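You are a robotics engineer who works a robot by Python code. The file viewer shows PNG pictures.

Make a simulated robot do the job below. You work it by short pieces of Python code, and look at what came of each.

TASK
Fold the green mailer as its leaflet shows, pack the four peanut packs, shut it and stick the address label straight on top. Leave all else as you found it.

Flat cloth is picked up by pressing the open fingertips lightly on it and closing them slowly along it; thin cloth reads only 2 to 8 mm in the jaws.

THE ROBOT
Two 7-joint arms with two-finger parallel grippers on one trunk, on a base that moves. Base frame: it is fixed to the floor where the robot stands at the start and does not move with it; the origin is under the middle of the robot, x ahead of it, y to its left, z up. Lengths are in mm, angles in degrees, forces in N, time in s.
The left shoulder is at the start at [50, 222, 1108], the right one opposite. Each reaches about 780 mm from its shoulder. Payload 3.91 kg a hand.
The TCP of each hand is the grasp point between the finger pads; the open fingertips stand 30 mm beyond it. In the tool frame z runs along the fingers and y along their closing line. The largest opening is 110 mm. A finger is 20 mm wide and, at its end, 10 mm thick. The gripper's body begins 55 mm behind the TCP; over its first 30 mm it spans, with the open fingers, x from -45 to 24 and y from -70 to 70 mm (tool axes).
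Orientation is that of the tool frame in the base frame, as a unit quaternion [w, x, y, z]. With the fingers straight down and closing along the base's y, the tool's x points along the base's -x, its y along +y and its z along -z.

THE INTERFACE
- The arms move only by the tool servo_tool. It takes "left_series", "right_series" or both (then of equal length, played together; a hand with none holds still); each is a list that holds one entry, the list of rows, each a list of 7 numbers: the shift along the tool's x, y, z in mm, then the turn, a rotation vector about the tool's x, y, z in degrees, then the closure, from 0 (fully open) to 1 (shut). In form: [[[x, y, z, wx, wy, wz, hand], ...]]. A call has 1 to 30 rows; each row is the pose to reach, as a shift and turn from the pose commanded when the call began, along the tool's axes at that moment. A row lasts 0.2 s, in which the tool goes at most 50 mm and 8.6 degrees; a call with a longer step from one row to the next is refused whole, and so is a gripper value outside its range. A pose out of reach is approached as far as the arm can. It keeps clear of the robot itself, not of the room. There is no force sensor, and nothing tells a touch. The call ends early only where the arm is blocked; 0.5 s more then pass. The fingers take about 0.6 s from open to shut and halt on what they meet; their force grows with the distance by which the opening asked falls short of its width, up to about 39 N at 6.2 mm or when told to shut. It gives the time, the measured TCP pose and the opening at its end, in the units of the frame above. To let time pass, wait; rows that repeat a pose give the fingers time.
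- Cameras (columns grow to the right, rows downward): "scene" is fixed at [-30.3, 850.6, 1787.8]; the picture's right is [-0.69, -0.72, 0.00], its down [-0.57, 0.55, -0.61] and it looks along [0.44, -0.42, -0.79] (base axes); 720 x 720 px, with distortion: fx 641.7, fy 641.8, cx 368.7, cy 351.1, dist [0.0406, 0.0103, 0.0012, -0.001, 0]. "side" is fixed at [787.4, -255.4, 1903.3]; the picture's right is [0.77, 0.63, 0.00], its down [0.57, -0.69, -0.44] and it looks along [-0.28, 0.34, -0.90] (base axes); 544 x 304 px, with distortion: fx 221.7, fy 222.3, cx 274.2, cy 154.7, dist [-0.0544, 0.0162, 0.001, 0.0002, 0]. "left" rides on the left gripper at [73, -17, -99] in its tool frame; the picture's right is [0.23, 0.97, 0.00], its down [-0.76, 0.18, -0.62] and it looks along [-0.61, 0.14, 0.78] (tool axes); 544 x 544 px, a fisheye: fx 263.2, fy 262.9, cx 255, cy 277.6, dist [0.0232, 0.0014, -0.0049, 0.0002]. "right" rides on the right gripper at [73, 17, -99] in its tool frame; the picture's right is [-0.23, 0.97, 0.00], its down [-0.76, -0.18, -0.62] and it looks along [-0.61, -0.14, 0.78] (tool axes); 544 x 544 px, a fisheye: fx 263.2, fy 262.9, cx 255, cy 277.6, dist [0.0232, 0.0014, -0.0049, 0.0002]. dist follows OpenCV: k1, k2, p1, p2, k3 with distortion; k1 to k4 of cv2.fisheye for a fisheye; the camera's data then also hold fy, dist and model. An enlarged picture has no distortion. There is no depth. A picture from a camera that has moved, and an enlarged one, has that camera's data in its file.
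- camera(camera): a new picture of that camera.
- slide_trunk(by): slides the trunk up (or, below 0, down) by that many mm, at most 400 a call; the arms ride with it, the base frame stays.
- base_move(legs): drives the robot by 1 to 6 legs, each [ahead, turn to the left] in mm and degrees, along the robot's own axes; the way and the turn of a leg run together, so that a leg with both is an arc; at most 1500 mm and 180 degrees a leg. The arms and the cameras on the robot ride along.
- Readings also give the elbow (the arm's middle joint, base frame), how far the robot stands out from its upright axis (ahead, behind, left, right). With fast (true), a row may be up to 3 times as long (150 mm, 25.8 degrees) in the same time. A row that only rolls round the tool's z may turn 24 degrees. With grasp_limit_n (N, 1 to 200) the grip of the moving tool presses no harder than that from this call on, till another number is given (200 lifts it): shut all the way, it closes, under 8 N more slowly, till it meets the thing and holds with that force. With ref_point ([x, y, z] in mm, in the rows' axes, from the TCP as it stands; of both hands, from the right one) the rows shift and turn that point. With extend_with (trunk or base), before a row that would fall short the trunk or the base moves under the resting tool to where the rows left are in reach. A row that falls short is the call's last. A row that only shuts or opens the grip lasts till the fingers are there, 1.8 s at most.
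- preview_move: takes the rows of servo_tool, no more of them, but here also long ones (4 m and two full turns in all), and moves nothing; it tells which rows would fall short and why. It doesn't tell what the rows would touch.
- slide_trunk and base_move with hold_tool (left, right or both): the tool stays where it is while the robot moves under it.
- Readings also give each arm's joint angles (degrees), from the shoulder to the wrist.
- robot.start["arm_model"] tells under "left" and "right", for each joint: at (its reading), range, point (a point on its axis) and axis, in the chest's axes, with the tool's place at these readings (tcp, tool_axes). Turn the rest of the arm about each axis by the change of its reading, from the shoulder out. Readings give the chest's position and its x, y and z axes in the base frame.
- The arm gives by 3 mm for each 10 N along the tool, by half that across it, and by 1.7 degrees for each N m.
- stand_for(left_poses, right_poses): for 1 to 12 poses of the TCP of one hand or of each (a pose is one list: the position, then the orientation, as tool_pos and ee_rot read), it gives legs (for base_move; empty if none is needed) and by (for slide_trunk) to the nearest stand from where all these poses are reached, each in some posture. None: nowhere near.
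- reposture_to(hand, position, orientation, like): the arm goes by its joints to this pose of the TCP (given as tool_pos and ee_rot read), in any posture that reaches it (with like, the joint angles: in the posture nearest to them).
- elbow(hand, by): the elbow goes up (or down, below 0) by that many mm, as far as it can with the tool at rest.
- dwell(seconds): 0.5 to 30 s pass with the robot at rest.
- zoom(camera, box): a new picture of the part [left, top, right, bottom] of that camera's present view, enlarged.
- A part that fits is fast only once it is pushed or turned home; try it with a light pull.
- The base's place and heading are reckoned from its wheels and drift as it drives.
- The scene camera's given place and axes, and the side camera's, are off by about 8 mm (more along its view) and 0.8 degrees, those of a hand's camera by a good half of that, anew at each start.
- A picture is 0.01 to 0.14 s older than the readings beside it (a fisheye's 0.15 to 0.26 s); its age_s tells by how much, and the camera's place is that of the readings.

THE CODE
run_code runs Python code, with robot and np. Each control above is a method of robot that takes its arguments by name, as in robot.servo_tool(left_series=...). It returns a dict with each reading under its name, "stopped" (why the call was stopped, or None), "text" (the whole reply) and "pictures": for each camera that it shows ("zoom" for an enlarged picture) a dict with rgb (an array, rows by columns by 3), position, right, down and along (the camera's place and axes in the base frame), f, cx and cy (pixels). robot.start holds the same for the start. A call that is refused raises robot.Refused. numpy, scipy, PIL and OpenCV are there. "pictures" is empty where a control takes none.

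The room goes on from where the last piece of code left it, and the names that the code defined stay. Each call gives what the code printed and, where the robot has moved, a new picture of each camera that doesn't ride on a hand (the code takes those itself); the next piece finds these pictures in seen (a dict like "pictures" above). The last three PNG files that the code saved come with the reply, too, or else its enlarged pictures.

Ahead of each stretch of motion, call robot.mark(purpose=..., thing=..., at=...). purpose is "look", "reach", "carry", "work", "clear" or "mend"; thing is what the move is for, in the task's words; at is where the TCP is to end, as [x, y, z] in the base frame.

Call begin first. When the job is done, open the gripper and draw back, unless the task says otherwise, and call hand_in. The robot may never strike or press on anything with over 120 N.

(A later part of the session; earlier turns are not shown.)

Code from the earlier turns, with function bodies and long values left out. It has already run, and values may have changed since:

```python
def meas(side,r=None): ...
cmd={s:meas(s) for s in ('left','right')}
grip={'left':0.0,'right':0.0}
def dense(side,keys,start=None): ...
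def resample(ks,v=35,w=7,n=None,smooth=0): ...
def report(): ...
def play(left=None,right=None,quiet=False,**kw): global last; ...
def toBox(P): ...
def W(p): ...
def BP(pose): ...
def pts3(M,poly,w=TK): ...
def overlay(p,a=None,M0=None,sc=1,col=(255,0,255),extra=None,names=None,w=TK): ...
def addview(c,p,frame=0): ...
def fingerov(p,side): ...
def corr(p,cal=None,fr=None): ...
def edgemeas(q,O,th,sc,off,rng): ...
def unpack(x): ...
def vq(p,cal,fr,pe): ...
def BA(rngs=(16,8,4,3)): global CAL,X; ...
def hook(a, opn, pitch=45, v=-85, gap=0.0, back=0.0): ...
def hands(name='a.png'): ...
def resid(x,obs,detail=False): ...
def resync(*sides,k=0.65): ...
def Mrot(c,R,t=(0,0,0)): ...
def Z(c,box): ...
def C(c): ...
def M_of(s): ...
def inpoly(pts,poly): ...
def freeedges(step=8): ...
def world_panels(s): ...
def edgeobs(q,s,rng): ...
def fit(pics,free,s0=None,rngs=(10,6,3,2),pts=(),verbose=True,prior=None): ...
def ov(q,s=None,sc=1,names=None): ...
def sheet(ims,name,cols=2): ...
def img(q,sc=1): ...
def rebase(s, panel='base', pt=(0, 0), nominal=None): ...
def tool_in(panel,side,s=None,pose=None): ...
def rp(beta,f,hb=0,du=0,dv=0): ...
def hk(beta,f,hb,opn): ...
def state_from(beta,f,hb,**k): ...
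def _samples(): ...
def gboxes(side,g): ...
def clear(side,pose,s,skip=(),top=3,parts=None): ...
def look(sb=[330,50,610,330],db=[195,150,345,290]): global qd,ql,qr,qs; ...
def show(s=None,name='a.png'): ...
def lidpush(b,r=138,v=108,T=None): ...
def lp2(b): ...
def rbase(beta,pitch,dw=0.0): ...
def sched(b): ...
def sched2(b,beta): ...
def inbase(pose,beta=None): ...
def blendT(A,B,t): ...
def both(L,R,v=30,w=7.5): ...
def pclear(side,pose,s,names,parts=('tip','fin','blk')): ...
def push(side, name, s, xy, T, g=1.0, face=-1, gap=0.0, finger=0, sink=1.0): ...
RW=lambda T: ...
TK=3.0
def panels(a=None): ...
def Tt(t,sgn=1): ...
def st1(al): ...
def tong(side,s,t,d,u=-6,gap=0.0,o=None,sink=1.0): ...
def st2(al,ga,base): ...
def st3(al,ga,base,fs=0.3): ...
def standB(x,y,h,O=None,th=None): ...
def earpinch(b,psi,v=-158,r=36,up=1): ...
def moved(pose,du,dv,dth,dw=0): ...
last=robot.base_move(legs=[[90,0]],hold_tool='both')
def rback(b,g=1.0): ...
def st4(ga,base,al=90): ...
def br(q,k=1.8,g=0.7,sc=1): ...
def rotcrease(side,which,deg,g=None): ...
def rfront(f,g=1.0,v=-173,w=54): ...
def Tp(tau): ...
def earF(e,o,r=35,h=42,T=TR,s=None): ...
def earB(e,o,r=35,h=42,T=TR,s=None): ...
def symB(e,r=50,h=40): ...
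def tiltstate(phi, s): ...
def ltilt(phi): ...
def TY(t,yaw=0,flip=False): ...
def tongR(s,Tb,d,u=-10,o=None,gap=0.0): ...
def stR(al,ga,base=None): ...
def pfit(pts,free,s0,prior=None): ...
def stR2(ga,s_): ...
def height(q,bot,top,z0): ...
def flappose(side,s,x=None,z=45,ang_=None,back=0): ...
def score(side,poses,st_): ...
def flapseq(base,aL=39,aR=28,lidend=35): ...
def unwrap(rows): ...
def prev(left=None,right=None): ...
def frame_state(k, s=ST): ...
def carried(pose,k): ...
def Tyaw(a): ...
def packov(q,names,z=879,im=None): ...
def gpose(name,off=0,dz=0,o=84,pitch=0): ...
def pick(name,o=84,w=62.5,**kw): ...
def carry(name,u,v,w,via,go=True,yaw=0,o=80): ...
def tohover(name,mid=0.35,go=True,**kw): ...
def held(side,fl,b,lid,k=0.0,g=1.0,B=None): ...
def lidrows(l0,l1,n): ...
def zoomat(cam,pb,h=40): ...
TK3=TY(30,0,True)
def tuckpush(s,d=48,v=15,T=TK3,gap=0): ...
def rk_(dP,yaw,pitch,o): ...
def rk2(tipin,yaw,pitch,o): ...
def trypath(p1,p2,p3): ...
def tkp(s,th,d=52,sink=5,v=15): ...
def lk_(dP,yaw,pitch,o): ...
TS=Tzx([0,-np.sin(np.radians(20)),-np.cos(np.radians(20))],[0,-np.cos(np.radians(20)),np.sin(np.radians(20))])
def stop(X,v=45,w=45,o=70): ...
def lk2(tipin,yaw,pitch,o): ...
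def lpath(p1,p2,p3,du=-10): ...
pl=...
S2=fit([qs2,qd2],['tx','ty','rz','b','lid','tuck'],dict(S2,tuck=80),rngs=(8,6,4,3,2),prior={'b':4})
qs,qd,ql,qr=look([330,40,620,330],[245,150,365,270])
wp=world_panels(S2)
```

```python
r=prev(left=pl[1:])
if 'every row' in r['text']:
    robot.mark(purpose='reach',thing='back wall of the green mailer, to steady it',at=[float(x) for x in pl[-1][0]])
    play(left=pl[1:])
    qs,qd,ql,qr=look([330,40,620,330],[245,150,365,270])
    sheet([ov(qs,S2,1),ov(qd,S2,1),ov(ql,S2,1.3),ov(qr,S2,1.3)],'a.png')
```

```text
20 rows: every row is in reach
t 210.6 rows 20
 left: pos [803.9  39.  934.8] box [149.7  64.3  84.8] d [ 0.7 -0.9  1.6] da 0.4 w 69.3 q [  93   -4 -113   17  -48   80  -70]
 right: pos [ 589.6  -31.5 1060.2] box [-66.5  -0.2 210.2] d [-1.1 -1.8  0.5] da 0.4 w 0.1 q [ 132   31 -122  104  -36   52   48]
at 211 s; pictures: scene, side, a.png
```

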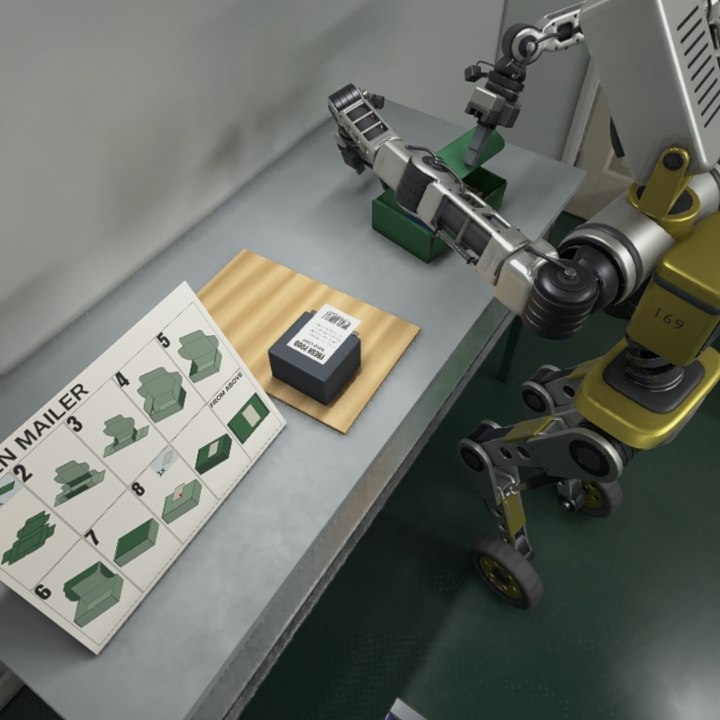

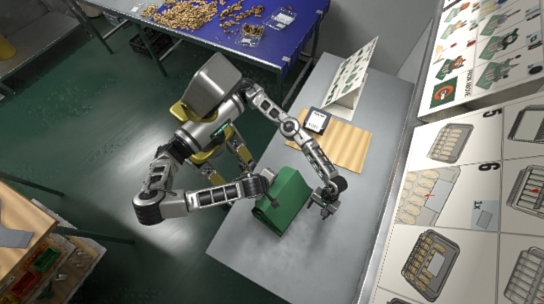

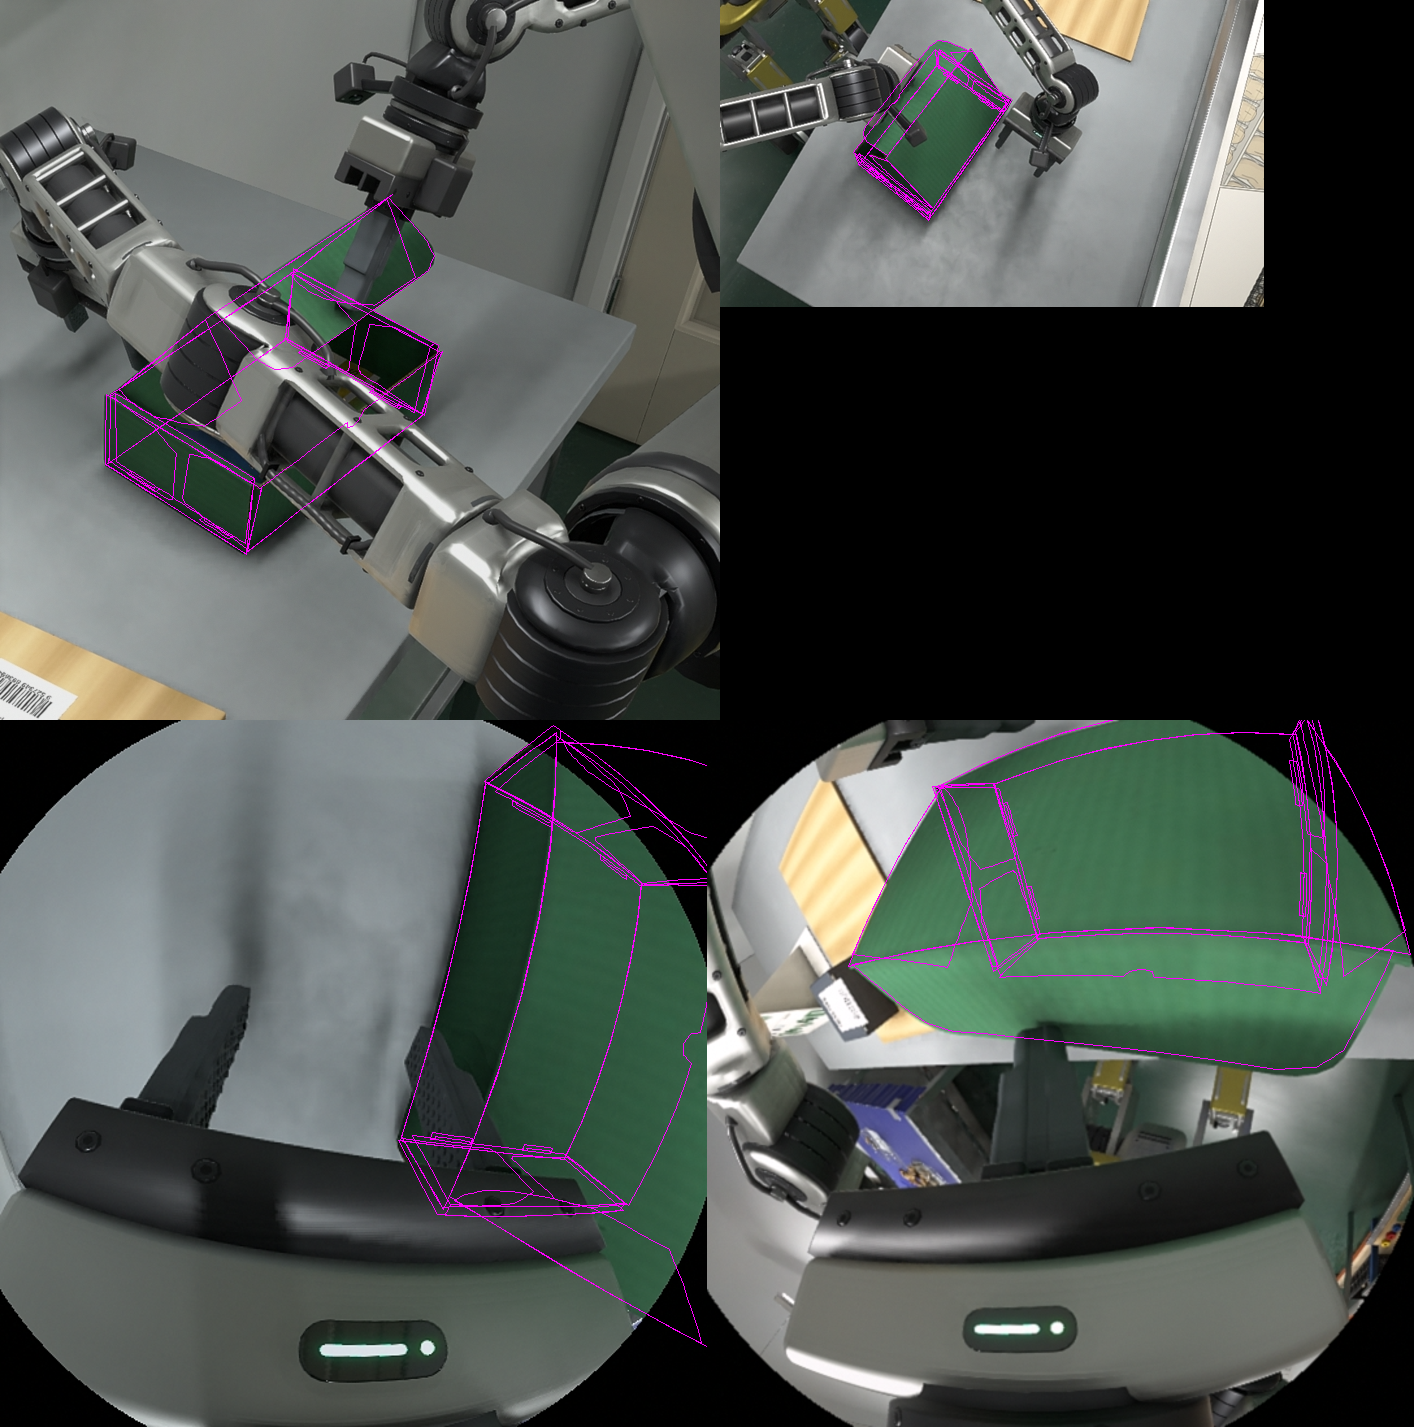

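```python
S3=fit([qs,qd,ql,qr],['tx','ty','rz','b','lid','tuck'],S2,rngs=(4,3,2))
print({k:round(float(S3[k]),1) for k in ['tx','ty','rz','b','lid','tuck']})
def tuckpt(s,d,v=15,inner=False):
    M=world_panels(s)['tuck'][0]; return toBox((M@np.array([308.8+d,v,TK if inner else 0,1]))[:3])
P,T=meas['right'][:2] if isinstance(meas,dict) else cmd['right']
M=world_panels(S3)['tuck'][0]
for x in (10,-10):
    for y in (10,-10):
        c=P+T@np.array([x,y,30]); l=np.linalg.inv(M)@np.r_[c,1]; print(x,y,np.round(toBox(c),1),np.round(l[:3]-[308.8,0,0],1))
print(np.round(wp['tuck'][1],1)); print(np.round(wp['front'][1],1))
Mf=world_panels(S3)['front'][0]
for p in wp['front'][1]: print(np.round(toBox((Mf@np.array([p[0],p[1],TK,1]))[:3]),1),end=' ')
print()
for lid,th in [(37,77),(40,85),(44,92),(50,98),(56,102),(62,103),(65,103),(68,102),(70,100),(72,98)]:
    s=dict(S3,lid=lid,tuck=th); p=tkp(s,th,d=52,sink=0)
    print(lid,th,'tip',np.round(tuckpt(s,68.7),1),'crease',np.round(tuckpt(s,0),1),'tcp',np.round(toBox(p[0]),1),clear('right',p,s,top=3,parts=['body','blk','cam']),clear('right',p,s,skip=['tuck'],top=1,parts=['tip']))
a=Z('scene',[450,60,540,190]); b=Z('right',[180,170,380,330])
sheet([img(a),img(b)],'a.png')
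```

```text
n [66, 42, 12, 36] tx=6.1(0.2) ty=1.6(0.2) rz=0.7(0.1) b=91.7(0.6) lid=35.8(0.9) tuck=77.0(0.7)
{'tx': 6.1, 'ty': 1.6, 'rz': 0.7, 'b': 91.7, 'lid': 35.8, 'tuck': 77.0}
10 10 [-55.4   7.9 178.7] [49.2  7.2  1.5]
10 -10 [-55.4  25.3 188.7] [44.8 24.5 -7.5]
-10 10 [-75.4   7.9 178.7] [67.3  7.4 -6.8]
-10 -10 [-75.4  25.3 188.7] [ 63.   24.7 -15.8]
[[ 308.8 -107.3]
 [ 356.1 -107.3]
 [ 371.  -100.9]
 [ 377.5  -86.1]
 [ 377.5   86.1]
 [ 371.   100.9]
 [ 356.1  107.3]
 [ 308.8  107.3]]
[[ -79.4 -120.4]
 [ -79.4  120.4]
 [-154.7  120.4]
 [-154.7   10.9]
 [-147.     7.7]
 [-143.8    0. ]
 [-147.    -7.7]
 [-154.7  -10.9]
 [-154.7 -120.4]]
[ -70.2 -119.8    1.6] [-73.3 121.    1.6] [-80.4 120.9  76.6] [-79.   11.4  76.6] [-78.2   8.2  69. ] [-77.8   0.5  65.8] [-78.   -7.2  69. ] [-78.7 -10.4  76.6] [ -77.3 -119.9   76.6] 
37 77 tip [-75.8  15.5 168.7] crease [-13.9  16.3 198.5] tcp [-64.    0.7 208.8] [(34.5, 'body', 'tuck'), (37.0, 'body', 'lid'), (48.2, 'blk+', 'tuck')] [(39.2, 'tip-', 'lid')]
40 85 tip [-75.4  15.5 152.1] crease [-20.3  16.2 193.1] tcp [-67.    0.6 194.8] [(27.5, 'body', 'tuck'), (28.9, 'body', 'lid'), (41.7, 'blk+', 'tuck')] [(36.1, 'tip-', 'lid')]
44 92 tip [-74.5  15.5 134.7] crease [-28.3  16.1 185.5] tcp [-70.6   0.6 179.7] [(20.6, 'body', 'tuck'), (21.4, 'body', 'lid'), (34.7, 'blk+', 'tuck')] [(32.6, 'tip-', 'lid')]
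50 98 tip [-73.8  15.5 113.8] crease [-39.1  16.  173.1] tcp [-73.6   0.5 159. ] [(10.6, 'body', 'tuck'), (11.6, 'body', 'lid'), (24.0, 'blk+', 'lid')] [(28.4, 'tip-', 'lid')]
56 102 tip [-72.5  15.6  95.3] crease [-48.6  15.9 159.7] tcp [-76.6   0.5 140.6] [(3.8, 'body', 'tuck'), (5.1, 'body', 'lid'), (16.0, 'blk+', 'lid')] [(26.7, 'tip-', 'lid')]
62 103 tip [-72.4  15.6  78.6] crease [-56.6  15.8 145.5] tcp [-78.6   0.5 123.2] [(-1.7, 'body', 'tuck'), (-0.9, 'body', 'lid'), (9.3, 'blk+', 'lid')] [(14.9, 'tip+', 'front')]
65 103 tip [-72.3  15.6  70.5] crease [-60.   15.7 138.1] tcp [-79.2   0.5 114.7] [(-4.2, 'body', 'tuck'), (-3.6, 'body', 'lid'), (6.3, 'blk+', 'lid')] [(7.0, 'tip+', 'front')]
68 102 tip [-72.9  15.6  62.6] crease [-63.   15.7 130.5] tcp [-80.5   0.5 106.5] [(-5.3, 'body', 'lid'), (-5.3, 'body', 'tuck'), (4.5, 'blk+', 'lid')] [(-0.1, 'tip+', 'front')]
70 100 tip [-74.7  15.5  57.5] crease [-64.8  15.7 125.5] tcp [-82.3   0.4 101.5] [(-5.3, 'body', 'lid'), (-5.3, 'body', 'tuck'), (4.5, 'blk+', 'lid')] [(-4.4, 'tip+', 'front')]
72 98 tip [-76.3  15.5  52.3] crease [-66.4  15.6 120.3] tcp [-83.9   0.4  96.3] [(-5.3, 'body', 'lid'), (-5.3, 'body', 'tuck'), (4.5, 'blk+', 'lid')] [(-5.9, 'tip-', 'front')]
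at 211 s; pictures: a.png
```

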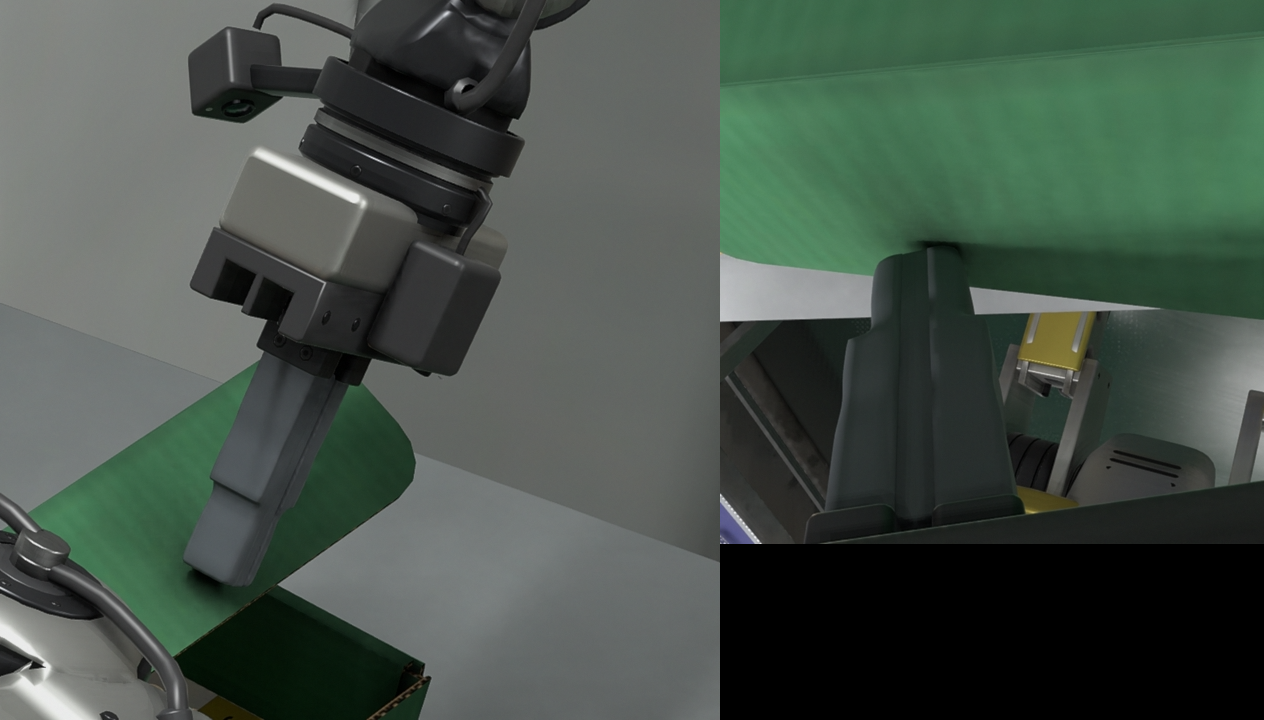

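```python
for v in (10,20,30):
    p=stop(85,v,45); print(v,clear('left',p,S3)); prev(left=[p])
def tks(lid,th,d=50,sink=0):
    s=dict(S3,lid=lid,tuck=th); return tkp(s,th,d=d,sink=sink)
p0=tks(35.8,77,49.2); print(np.round(toBox(p0[0]),1),np.round(toBox(cmd['right'][0]),1))
# contact-corner based pose: corner (10,10,30) on the tuck's outer face at depth d
def tkc(lid,th,d=49.5,sink=0,v=8,T=None,s0=None):
    s=dict(s0 or S3,lid=lid,tuck=th); M=world_panels(s)['tuck'][0]; T=RW(TK3) if T is None else T
    c=(M@np.array([308.8+d,v,sink,1]))[:3]
    return (c-T@np.array([10,10,30]),T,1.0),s
for lid,th,sk in [(35.8,77,1.5),(40,85,2),(44,92,2),(50,98,2),(56,102,2),(60,103,2),(62,103,2),(65,103,2),(68,102,2)]:
    p,s=tkc(lid,th,sink=sk)
    print(lid,th,'tip',np.round(tuckpt(s,68.7),1),'tcp',np.round(toBox(p[0]),1),clear('right',p,s,top=2,parts=['body','blk','cam']),clear('right',p,s,skip=['tuck'],top=1,parts=['tip']))
print(last['text'])
```

```text
10 [(0.1, 'fin+', 'back'), (0.3, 'fin+', 'lid'), (5.4, 'tip+', 'back')]
1 rows: every row is in reach
20 [(0.2, 'fin+', 'back'), (0.4, 'fin+', 'lid'), (5.5, 'tip+', 'back')]
1 rows: every row is in reach
30 [(0.3, 'fin+', 'back'), (0.6, 'fin+', 'lid'), (5.6, 'tip+', 'back')]
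1 rows: every row is in reach
[-58.9   0.7 212.4] [-65.4   1.6 209.7]
35.8 77 tip [-73.8  15.5 172. ] tcp [-65.6   2.4 209.6] [(34.7, 'body', 'tuck'), (39.3, 'body', 'lid')] [(43.4, 'tip-', 'lid')]
40 85 tip [-75.4  15.5 152.1] tcp [-68.7   2.4 192.9] [(26.9, 'body', 'tuck'), (29.3, 'body', 'lid')] [(37.8, 'tip-', 'lid')]
44 92 tip [-74.5  15.5 134.7] tcp [-70.1   2.4 178.5] [(19.3, 'body', 'tuck'), (20.4, 'body', 'lid')] [(32.3, 'tip-', 'lid')]
50 98 tip [-73.8  15.5 113.8] tcp [-72.3   2.4 160.4] [(10.0, 'body', 'tuck'), (10.5, 'body', 'lid')] [(26.6, 'tip-', 'lid')]
56 102 tip [-72.5  15.6  95.3] tcp [-73.8   2.3 143.6] [(2.3, 'body', 'tuck'), (2.4, 'body', 'lid')] [(22.6, 'tip-', 'lid')]
60 103 tip [-72.2  15.6  84.1] tcp [-75.1   2.3 133. ] [(-1.8, 'body', 'lid'), (-1.7, 'body', 'tuck')] [(21.1, 'tip-', 'lid')]
62 103 tip [-72.4  15.6  78.6] tcp [-75.9   2.3 127.8] [(-3.1, 'body', 'lid'), (-2.9, 'body', 'tuck')] [(19.0, 'tip+', 'front')]
65 103 tip [-72.3  15.6  70.5] tcp [-76.8   2.3 120. ] [(-3.4, 'body', 'lid'), (-3.4, 'body', 'tuck')] [(11.3, 'tip+', 'front')]
68 102 tip [-72.9  15.6  62.6] tcp [-78.1   2.3 112.3] [(-3.6, 'body', 'tuck'), (-3.5, 'body', 'lid')] [(4.0, 'tip+', 'front')]
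time_s: 210.6
left_tool_pos: [803.9, 39.0, 934.8]
left_ee_rot: [0.122, 0.708, -0.685, 0.123]
left_grip_width: 69.3
left_joint angles: [93.4, -4.2, -113.1, 17.2, -47.8, 79.8, -70.5]
left_elbow: [526.9, 185.0, 1122.3]
right_tool_pos: [589.6, -31.5, 1060.2]
right_ee_rot: [-0.26, 0.966, 0.014, -0.007]
right_grip_width: 0.1
right_joint angles: [132.4, 30.8, -122.2, 104.0, -35.9, 52.1, 48.0]
right_elbow: [434.0, -357.0, 1282.8]
left joints allow a turn about the tool's z of: [100.0, -250.0]
trunk travel left (down, up): [-352.0, 131.0]
robot x, y, heading: [180.2, 1.0, 0.1]
stands out: [680.0, 293.0, 293.0, 430.0]
chest position: [180.8, 1.0, 1111.2]
chest axes: [[1.0, 0.0024, 0.0003], [-0.0024, 1.0, -0.0001], [-0.0003, 0.0001, 1.0]]
at 211 s; pictures: scene, side
```

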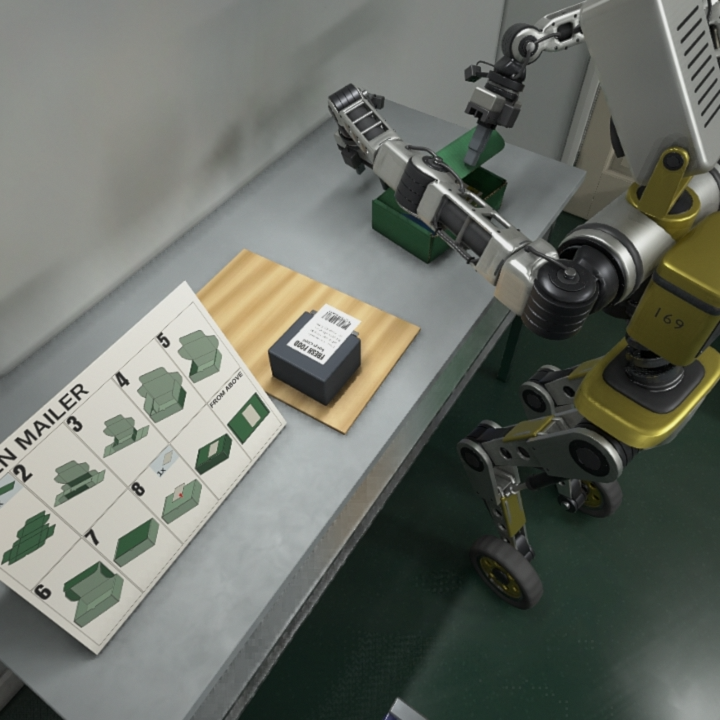

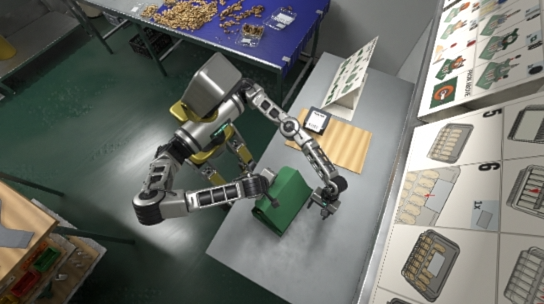

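```python
L=resample(dense('left',[stop(90,22,47),stop(85,12,45)]),v=20,w=7)
keys=[tkc(l,t,sink=sk)[0] for l,t,sk in [(40,85,2),(44,92,2.5),(50,98,3),(54,101,3)]]
R=resample(dense('right',keys),v=8,w=7)
cur=(cmd['right'][0],cmd['right'][1],1.0)
R=[cur]*(len(L)-1)+R
r=prev(left=L,right=R)
if 'every row' in r['text']:
    robot.mark(purpose='work',thing='tuck flap of the green mailer lid',at=[float(x) for x in R[-1][0]])
    play(left=L,right=R)
    qs,qd,ql,qr=look([350,70,570,290],[235,150,355,270])
    S4=dict(S3,lid=54,tuck=101)
    sheet([ov(qs,S4,1),ov(qd,S4,1),ov(ql,S4,1.3),ov(qr,S4,1.3)],'a.png')
```

```text
10 rows: every row is in reach
t 213.0 rows 10
 left: pos [791.7  -3.6 923.7] box [136.3  22.1  73.7] d [ 0.3 -0.2  0.5] da 0.5 w 69.2 q [  93   -7 -113   20  -49   76  -66]
 right: pos [ 582.   -30.3 1000.1] box [-74.1   1.2 150.1] d [-1.7 -1.1  1.5] da 0.5 w 0.1 q [ 128   30 -126  109  -41   43   49]
at 213 s; pictures: scene, side, a.png
```

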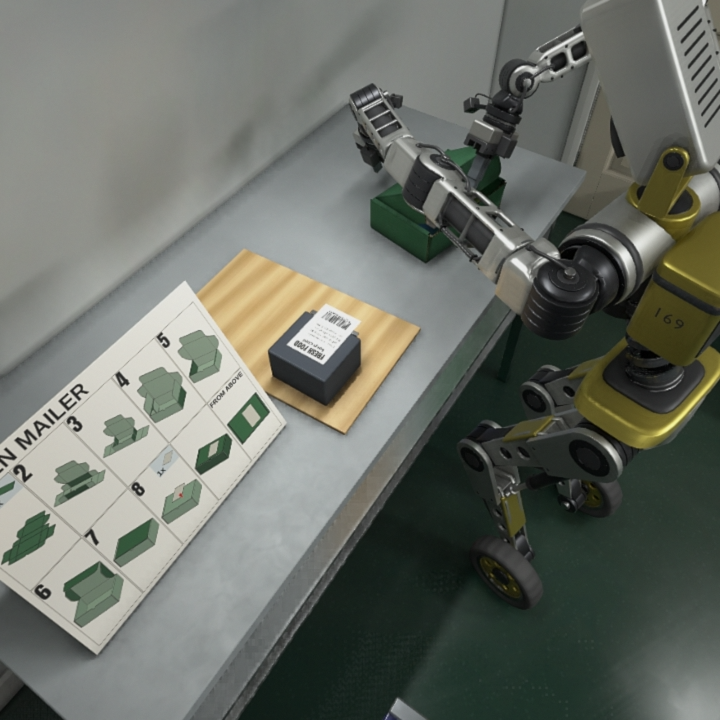

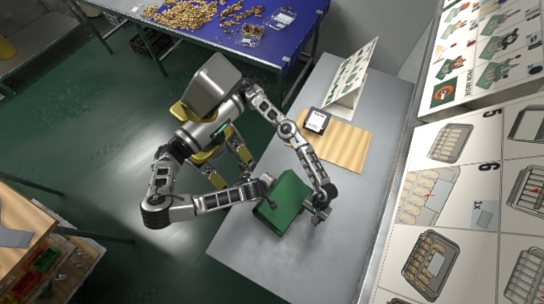

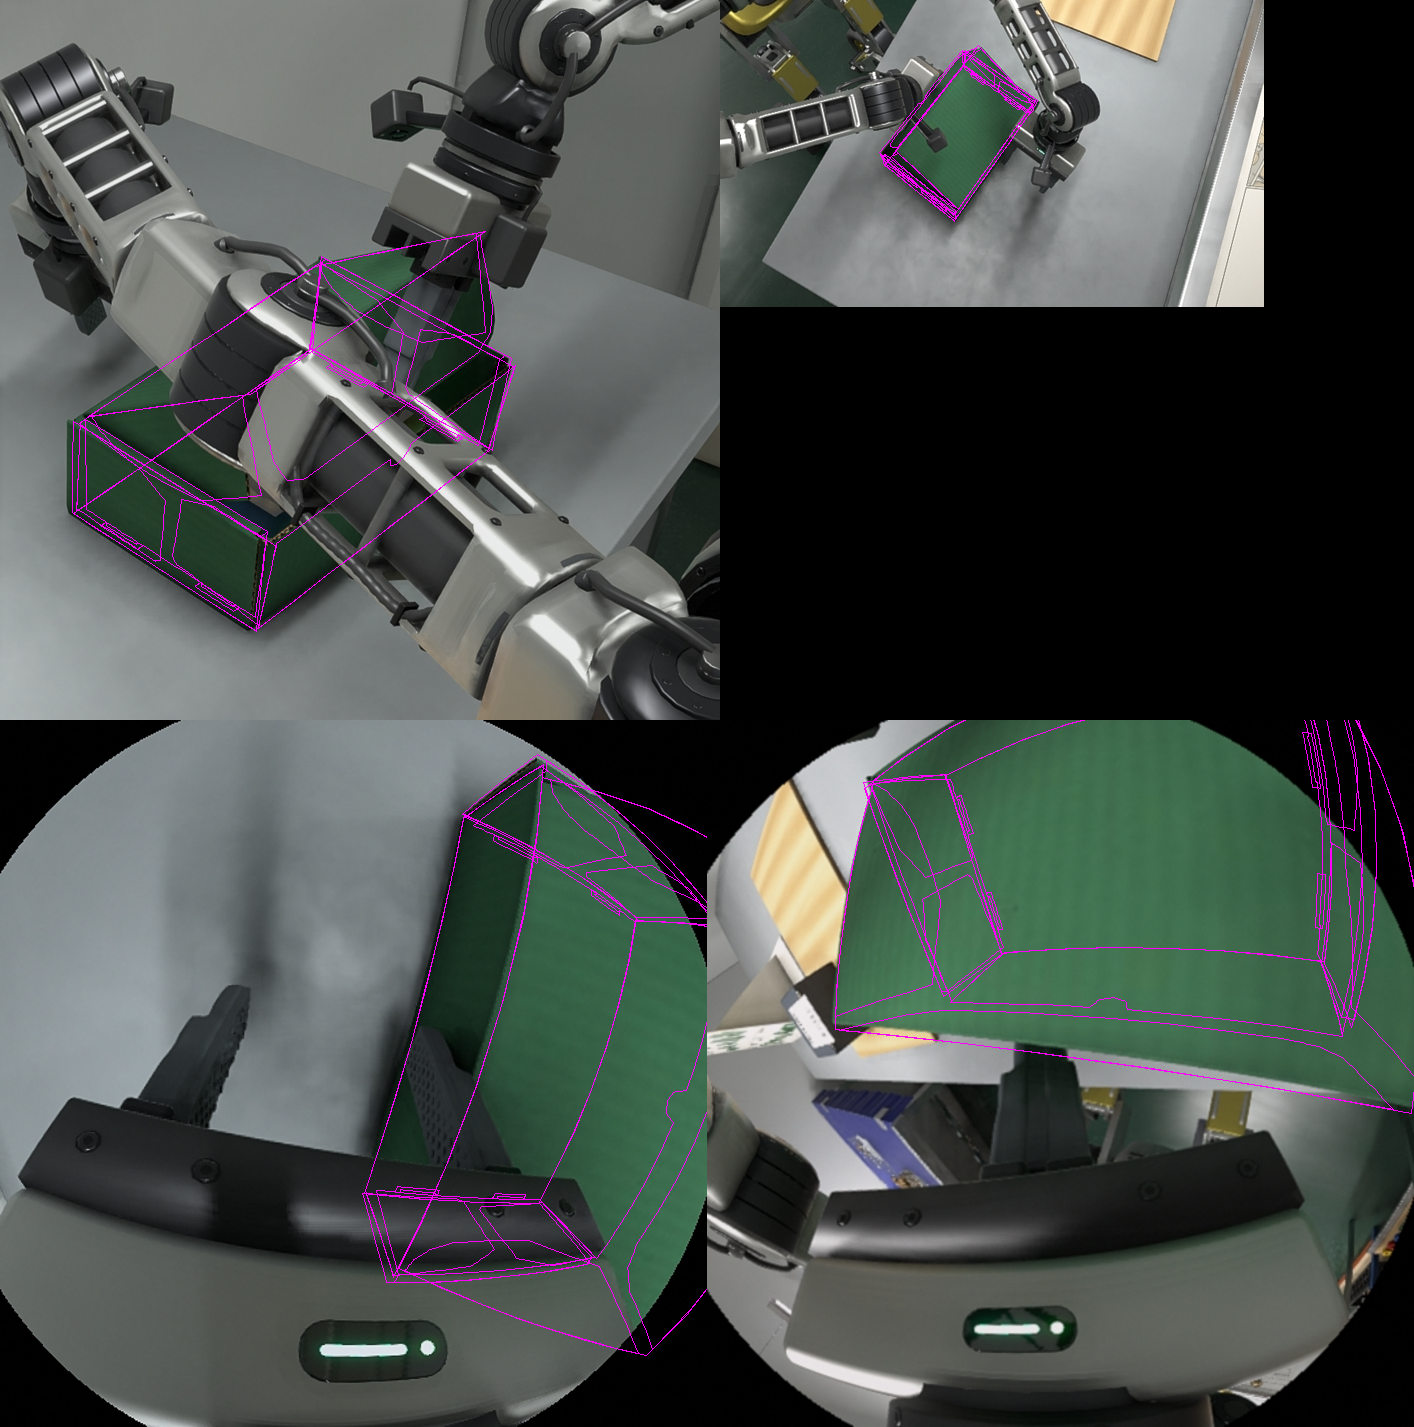

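```python
a=Z('scene',[460,130,530,220]); b=Z('side',[245,180,295,240]); c=Z('scene',[365,170,455,270])
S4=fit([qs,qd,ql,qr,a,b,c],['tx','ty','rz','b','lid','tuck'],dict(S3,tx=9,lid=54,tuck=100),rngs=(5,3,2))
Mf=world_panels(S4)['front'][0]
print('front inner top',[np.round(toBox((Mf@np.array([-154.7,v,TK,1]))[:3]),1) for v in (-100,0,100)])
print('tip',[np.round(tuckpt(S4,68.7,v),1) for v in (-86,0,86)],'crease',np.round(tuckpt(S4,0,0),1))
P,T=meas['right'][:2]
M=world_panels(S4)['tuck'][0]
cc=P+T@np.array([10,10,30]); l=np.linalg.inv(M)@np.r_[cc,1]; print(np.round(toBox(cc),1),np.round(l[:3]-[308.8,0,0],1))
sheet([img(a),ov(a,S4,1),ov(b,S4,1),ov(c,S4,1)],'a.png')
```

```text
n [49, 46, 6, 0, 18, 22, 28] tx=8.6(0.2) ty=3.4(0.2) rz=0.4(0.1) b=89.1(0.4) lid=58.6(0.5) tuck=95.1(0.5)
front inner top [array([-75.8, -97.1,  76.6]), array([-76.4,   2.9,  76.6]), array([-77. , 102.9,  76.6])]
tip [array([-73.3, -83.1,  98.8]), array([-73.9,   2.9,  98.8]), array([-74.4,  88.9,  98.8])] crease [-42.5   3.1 159.9]
Traceback (most recent call last):
  File "code159", line 6, in <module>
    P,T=meas['right'][:2]
        ~~~~^^^^^^^^^
TypeError: 'function' object is not subscriptable
at 213 s; pictures: 723_zoom.png, 724_zoom.png, 725_zoom.png
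```

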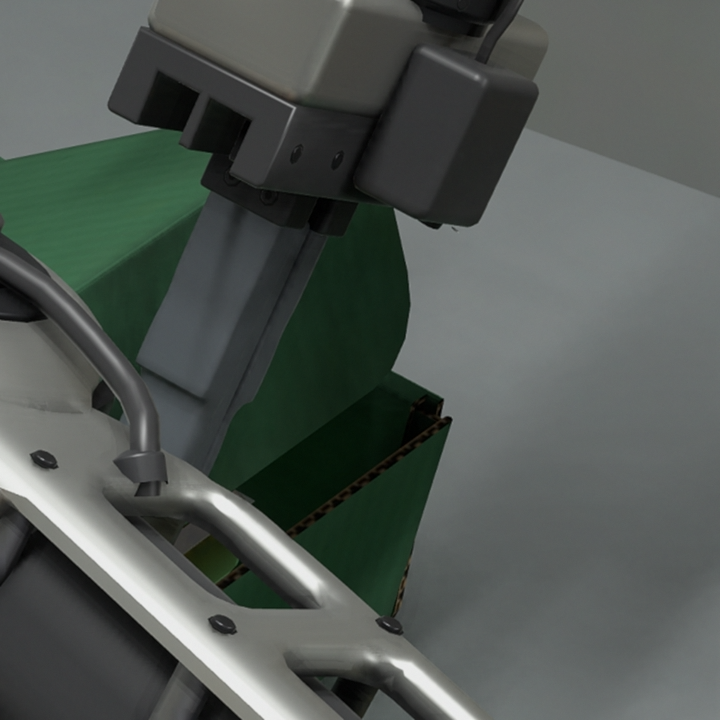

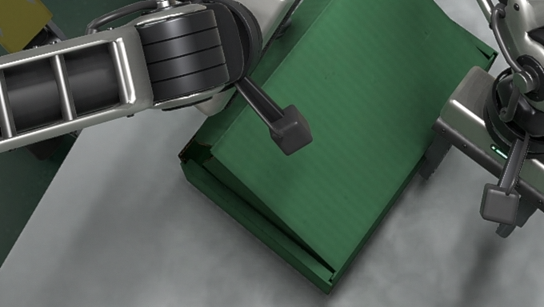

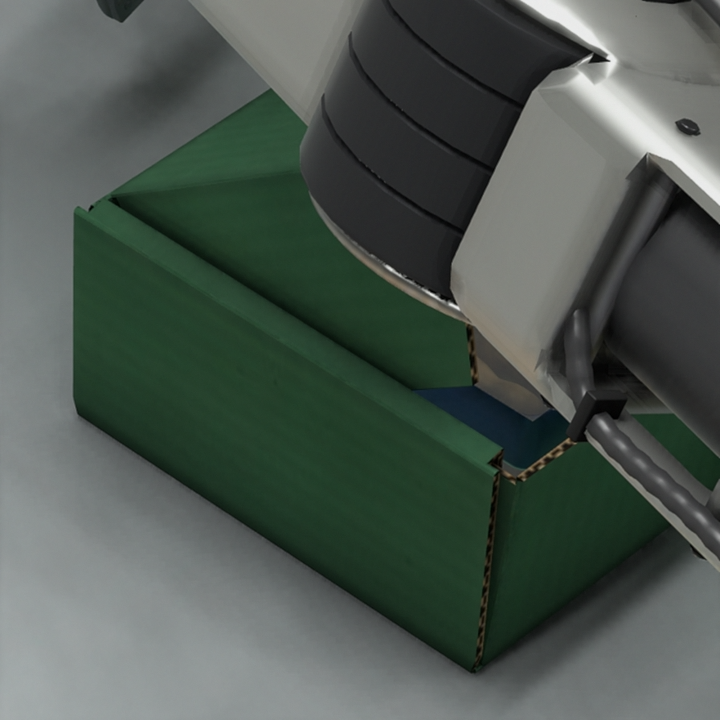

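```python
P,T=meas('right')[:2]
M=world_panels(S4)['tuck'][0]
cc=P+T@np.array([10,10,30]); l=np.linalg.inv(M)@np.r_[cc,1]; print(np.round(toBox(cc),1),np.round(l[:3]-[308.8,0,0],1))
print(clear('left',(*meas('left')[:2],grip['left']),S4))
print(clear('right',(P,T,1.0),S4,top=6))
sheet([ov(a,S4,1),ov(c,S4,1),ov(b,S4,1.3),ov(qr,S4,1.3)],'a.png')
```

```text
[-64.3   7.7 119.1] [46.2  4.8 -0.8]
[(-5.3, 'fin+', 'back'), (-5.3, 'fin+', 'lid'), (0.8, 'tip+', 'back')]
[(1.4, 'tip+', 'tuck'), (3.3, 'tip-', 'tuck'), (8.0, 'fin+', 'tuck'), (9.1, 'body', 'lid'), (9.1, 'body', 'tuck'), (11.7, 'fin-', 'tuck')]
at 213 s; pictures: a.png
```

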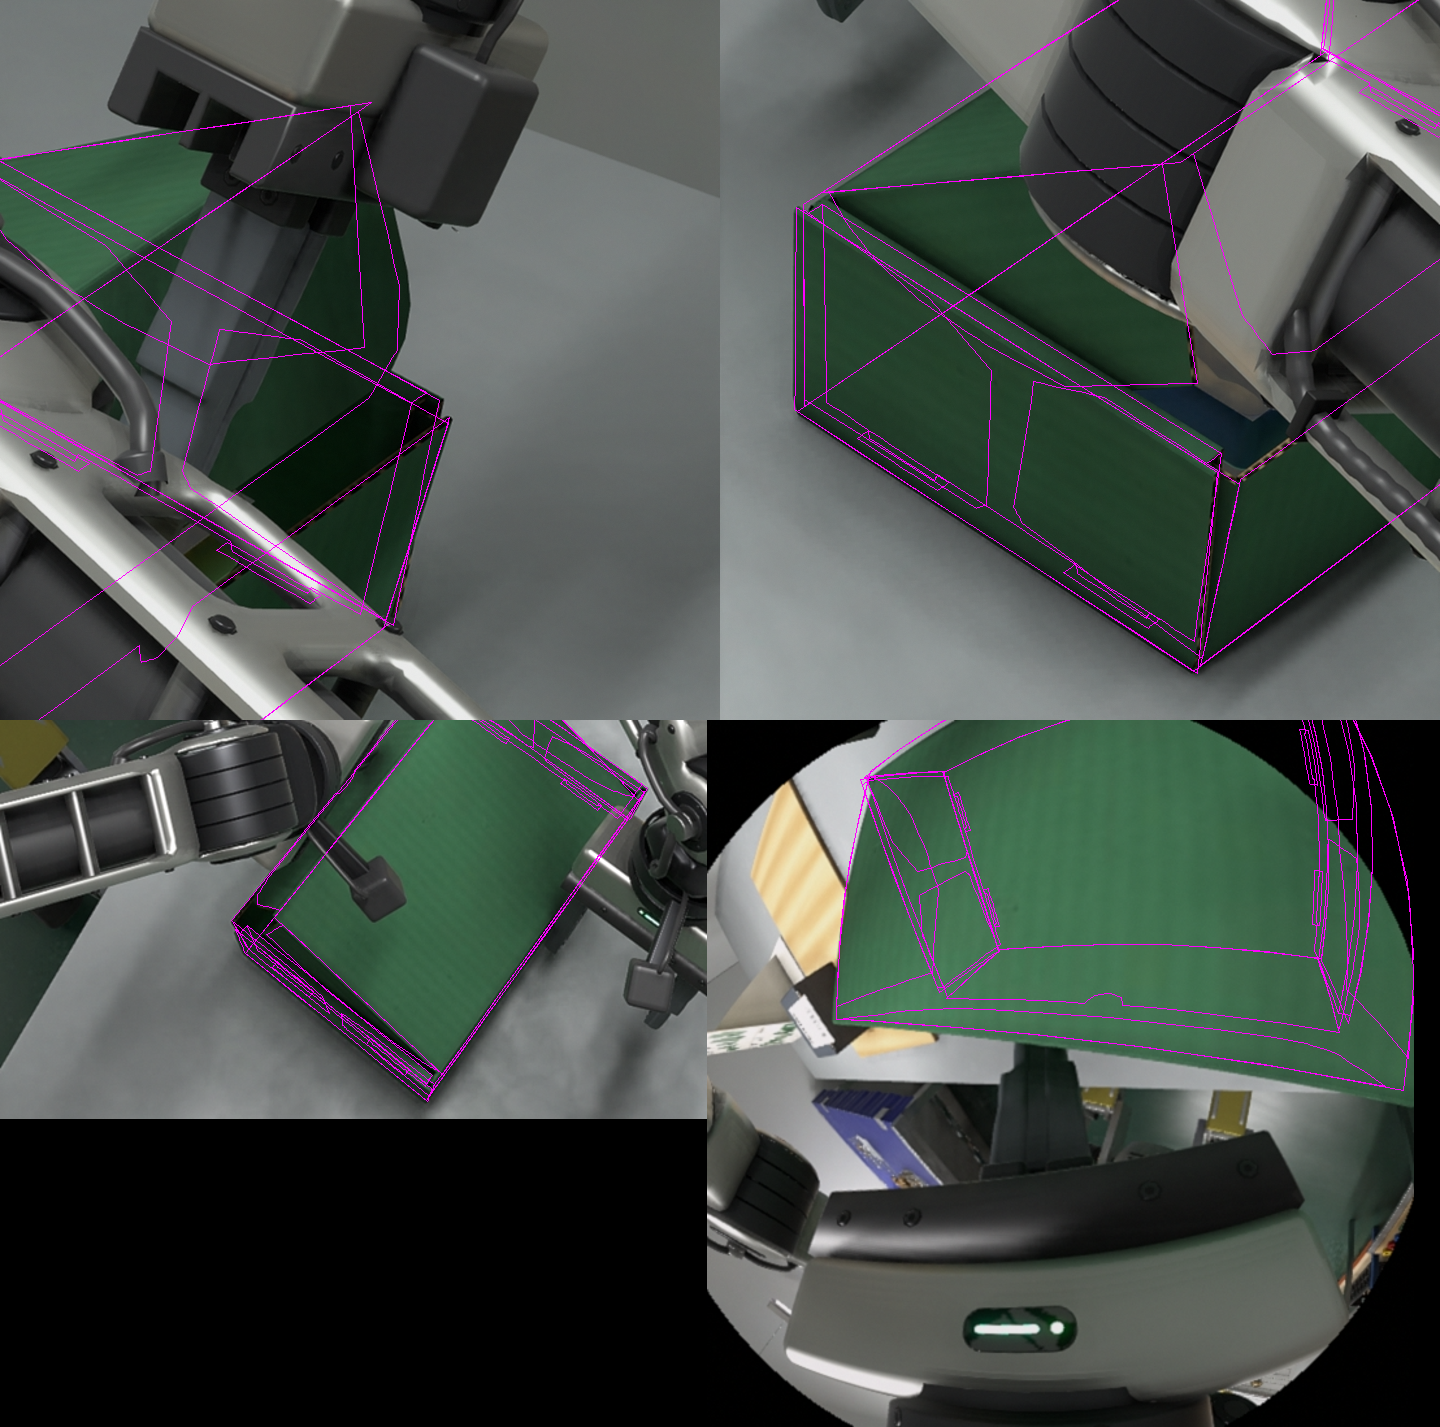

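```python
p,s=tkc(58.6,95.1,d=46.2,sink=-0.8,v=4.8,s0=S4); off=cmd['right'][0]-p[0]; print(off)
keys=[]
for lid,th in [(60,99),(62.5,103)]:
    p,s=tkc(lid,th,d=46.2,sink=-0.3,v=4.8,s0=S4); p=(p[0]+off,p[1],1.0); keys.append(p)
    print(lid,th,'tip',np.round(tuckpt(s,68.7,0),1),'tcp',np.round(toBox(p[0]),1),clear('right',p,s,top=2,parts=['body','blk','cam']))
R=resample(dense('right',keys),v=6,w=7)
L=[stop(83.5,12,45)]
robot.mark(purpose='work',thing='tuck flap of the green mailer lid',at=[float(x) for x in R[-1][0]])
play(left=L,right=R)
qs,qd,ql,qr=look([350,70,570,290],[235,150,355,270])
a=Z('scene',[460,130,530,220]); b=Z('side',[245,180,295,240]); c=Z('scene',[365,170,455,270])
S5=fit([qs,qd,ql,qr,a,b,c],['tx','ty','rz','b','lid','tuck'],dict(S4,lid=62.5,tuck=102),rngs=(5,3,2))
Mf=world_panels(S5)['front'][0]
print('front inner top',[np.round(toBox((Mf@np.array([-154.7,v,TK,1]))[:3]),1) for v in (-100,0,100)])
print('tip',[np.round(tuckpt(S5,68.7,v),1) for v in (-86,0,86)],'crease',np.round(tuckpt(S5,0,0),1))
sheet([ov(a,S5,1),ov(c,S5,1),ov(b,S5,1.3),ov(qr,S5,1.3)],'a.png')
```

```text
[ 1.9  1.  -1.6]
60 99 tip [-70.1   2.9  92.9] tcp [-70.1   2.4 143.3] [(2.5, 'body', 'tuck'), (2.6, 'body', 'lid')]
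62.5 103 tip [-66.1   2.9  84.4] tcp [-68.5   2.4 135.6] [(-1.4, 'body', 'tuck'), (-1.2, 'body', 'lid')]
t 214.0 rows 3
 left: pos [789.4  -2.4 924. ] box [134.   23.3  74. ] d [-0.5  1.1  0.8] da 0.5 w 68.6 q [  94   -6 -113   23  -49   75  -64]
 right: pos [584.2 -30.3 986.3] box [-71.9   1.2 136.3] d [-3.4 -1.2  0.7] da 0.6 w 0.1 q [ 126   30 -127  109  -42   42   48]
n [46, 31, 6, 0, 20, 13, 25] tx=8.8(0.2) ty=2.5(0.3) rz=0.4(0.1) b=89.4(0.4) lid=62.3(0.6) tuck=102.9(0.9)
front inner top [array([-75.5, -98.1,  76.6]), array([-76.2,   1.9,  76.6]), array([-76.9, 101.9,  76.6])]
tip [array([-66. , -84.1,  84. ]), array([-66.6,   1.9,  84. ]), array([-67.2,  87.9,  84. ])] crease [-48.3   2.1 150.3]
at 214 s; pictures: scene, side, a.png
```

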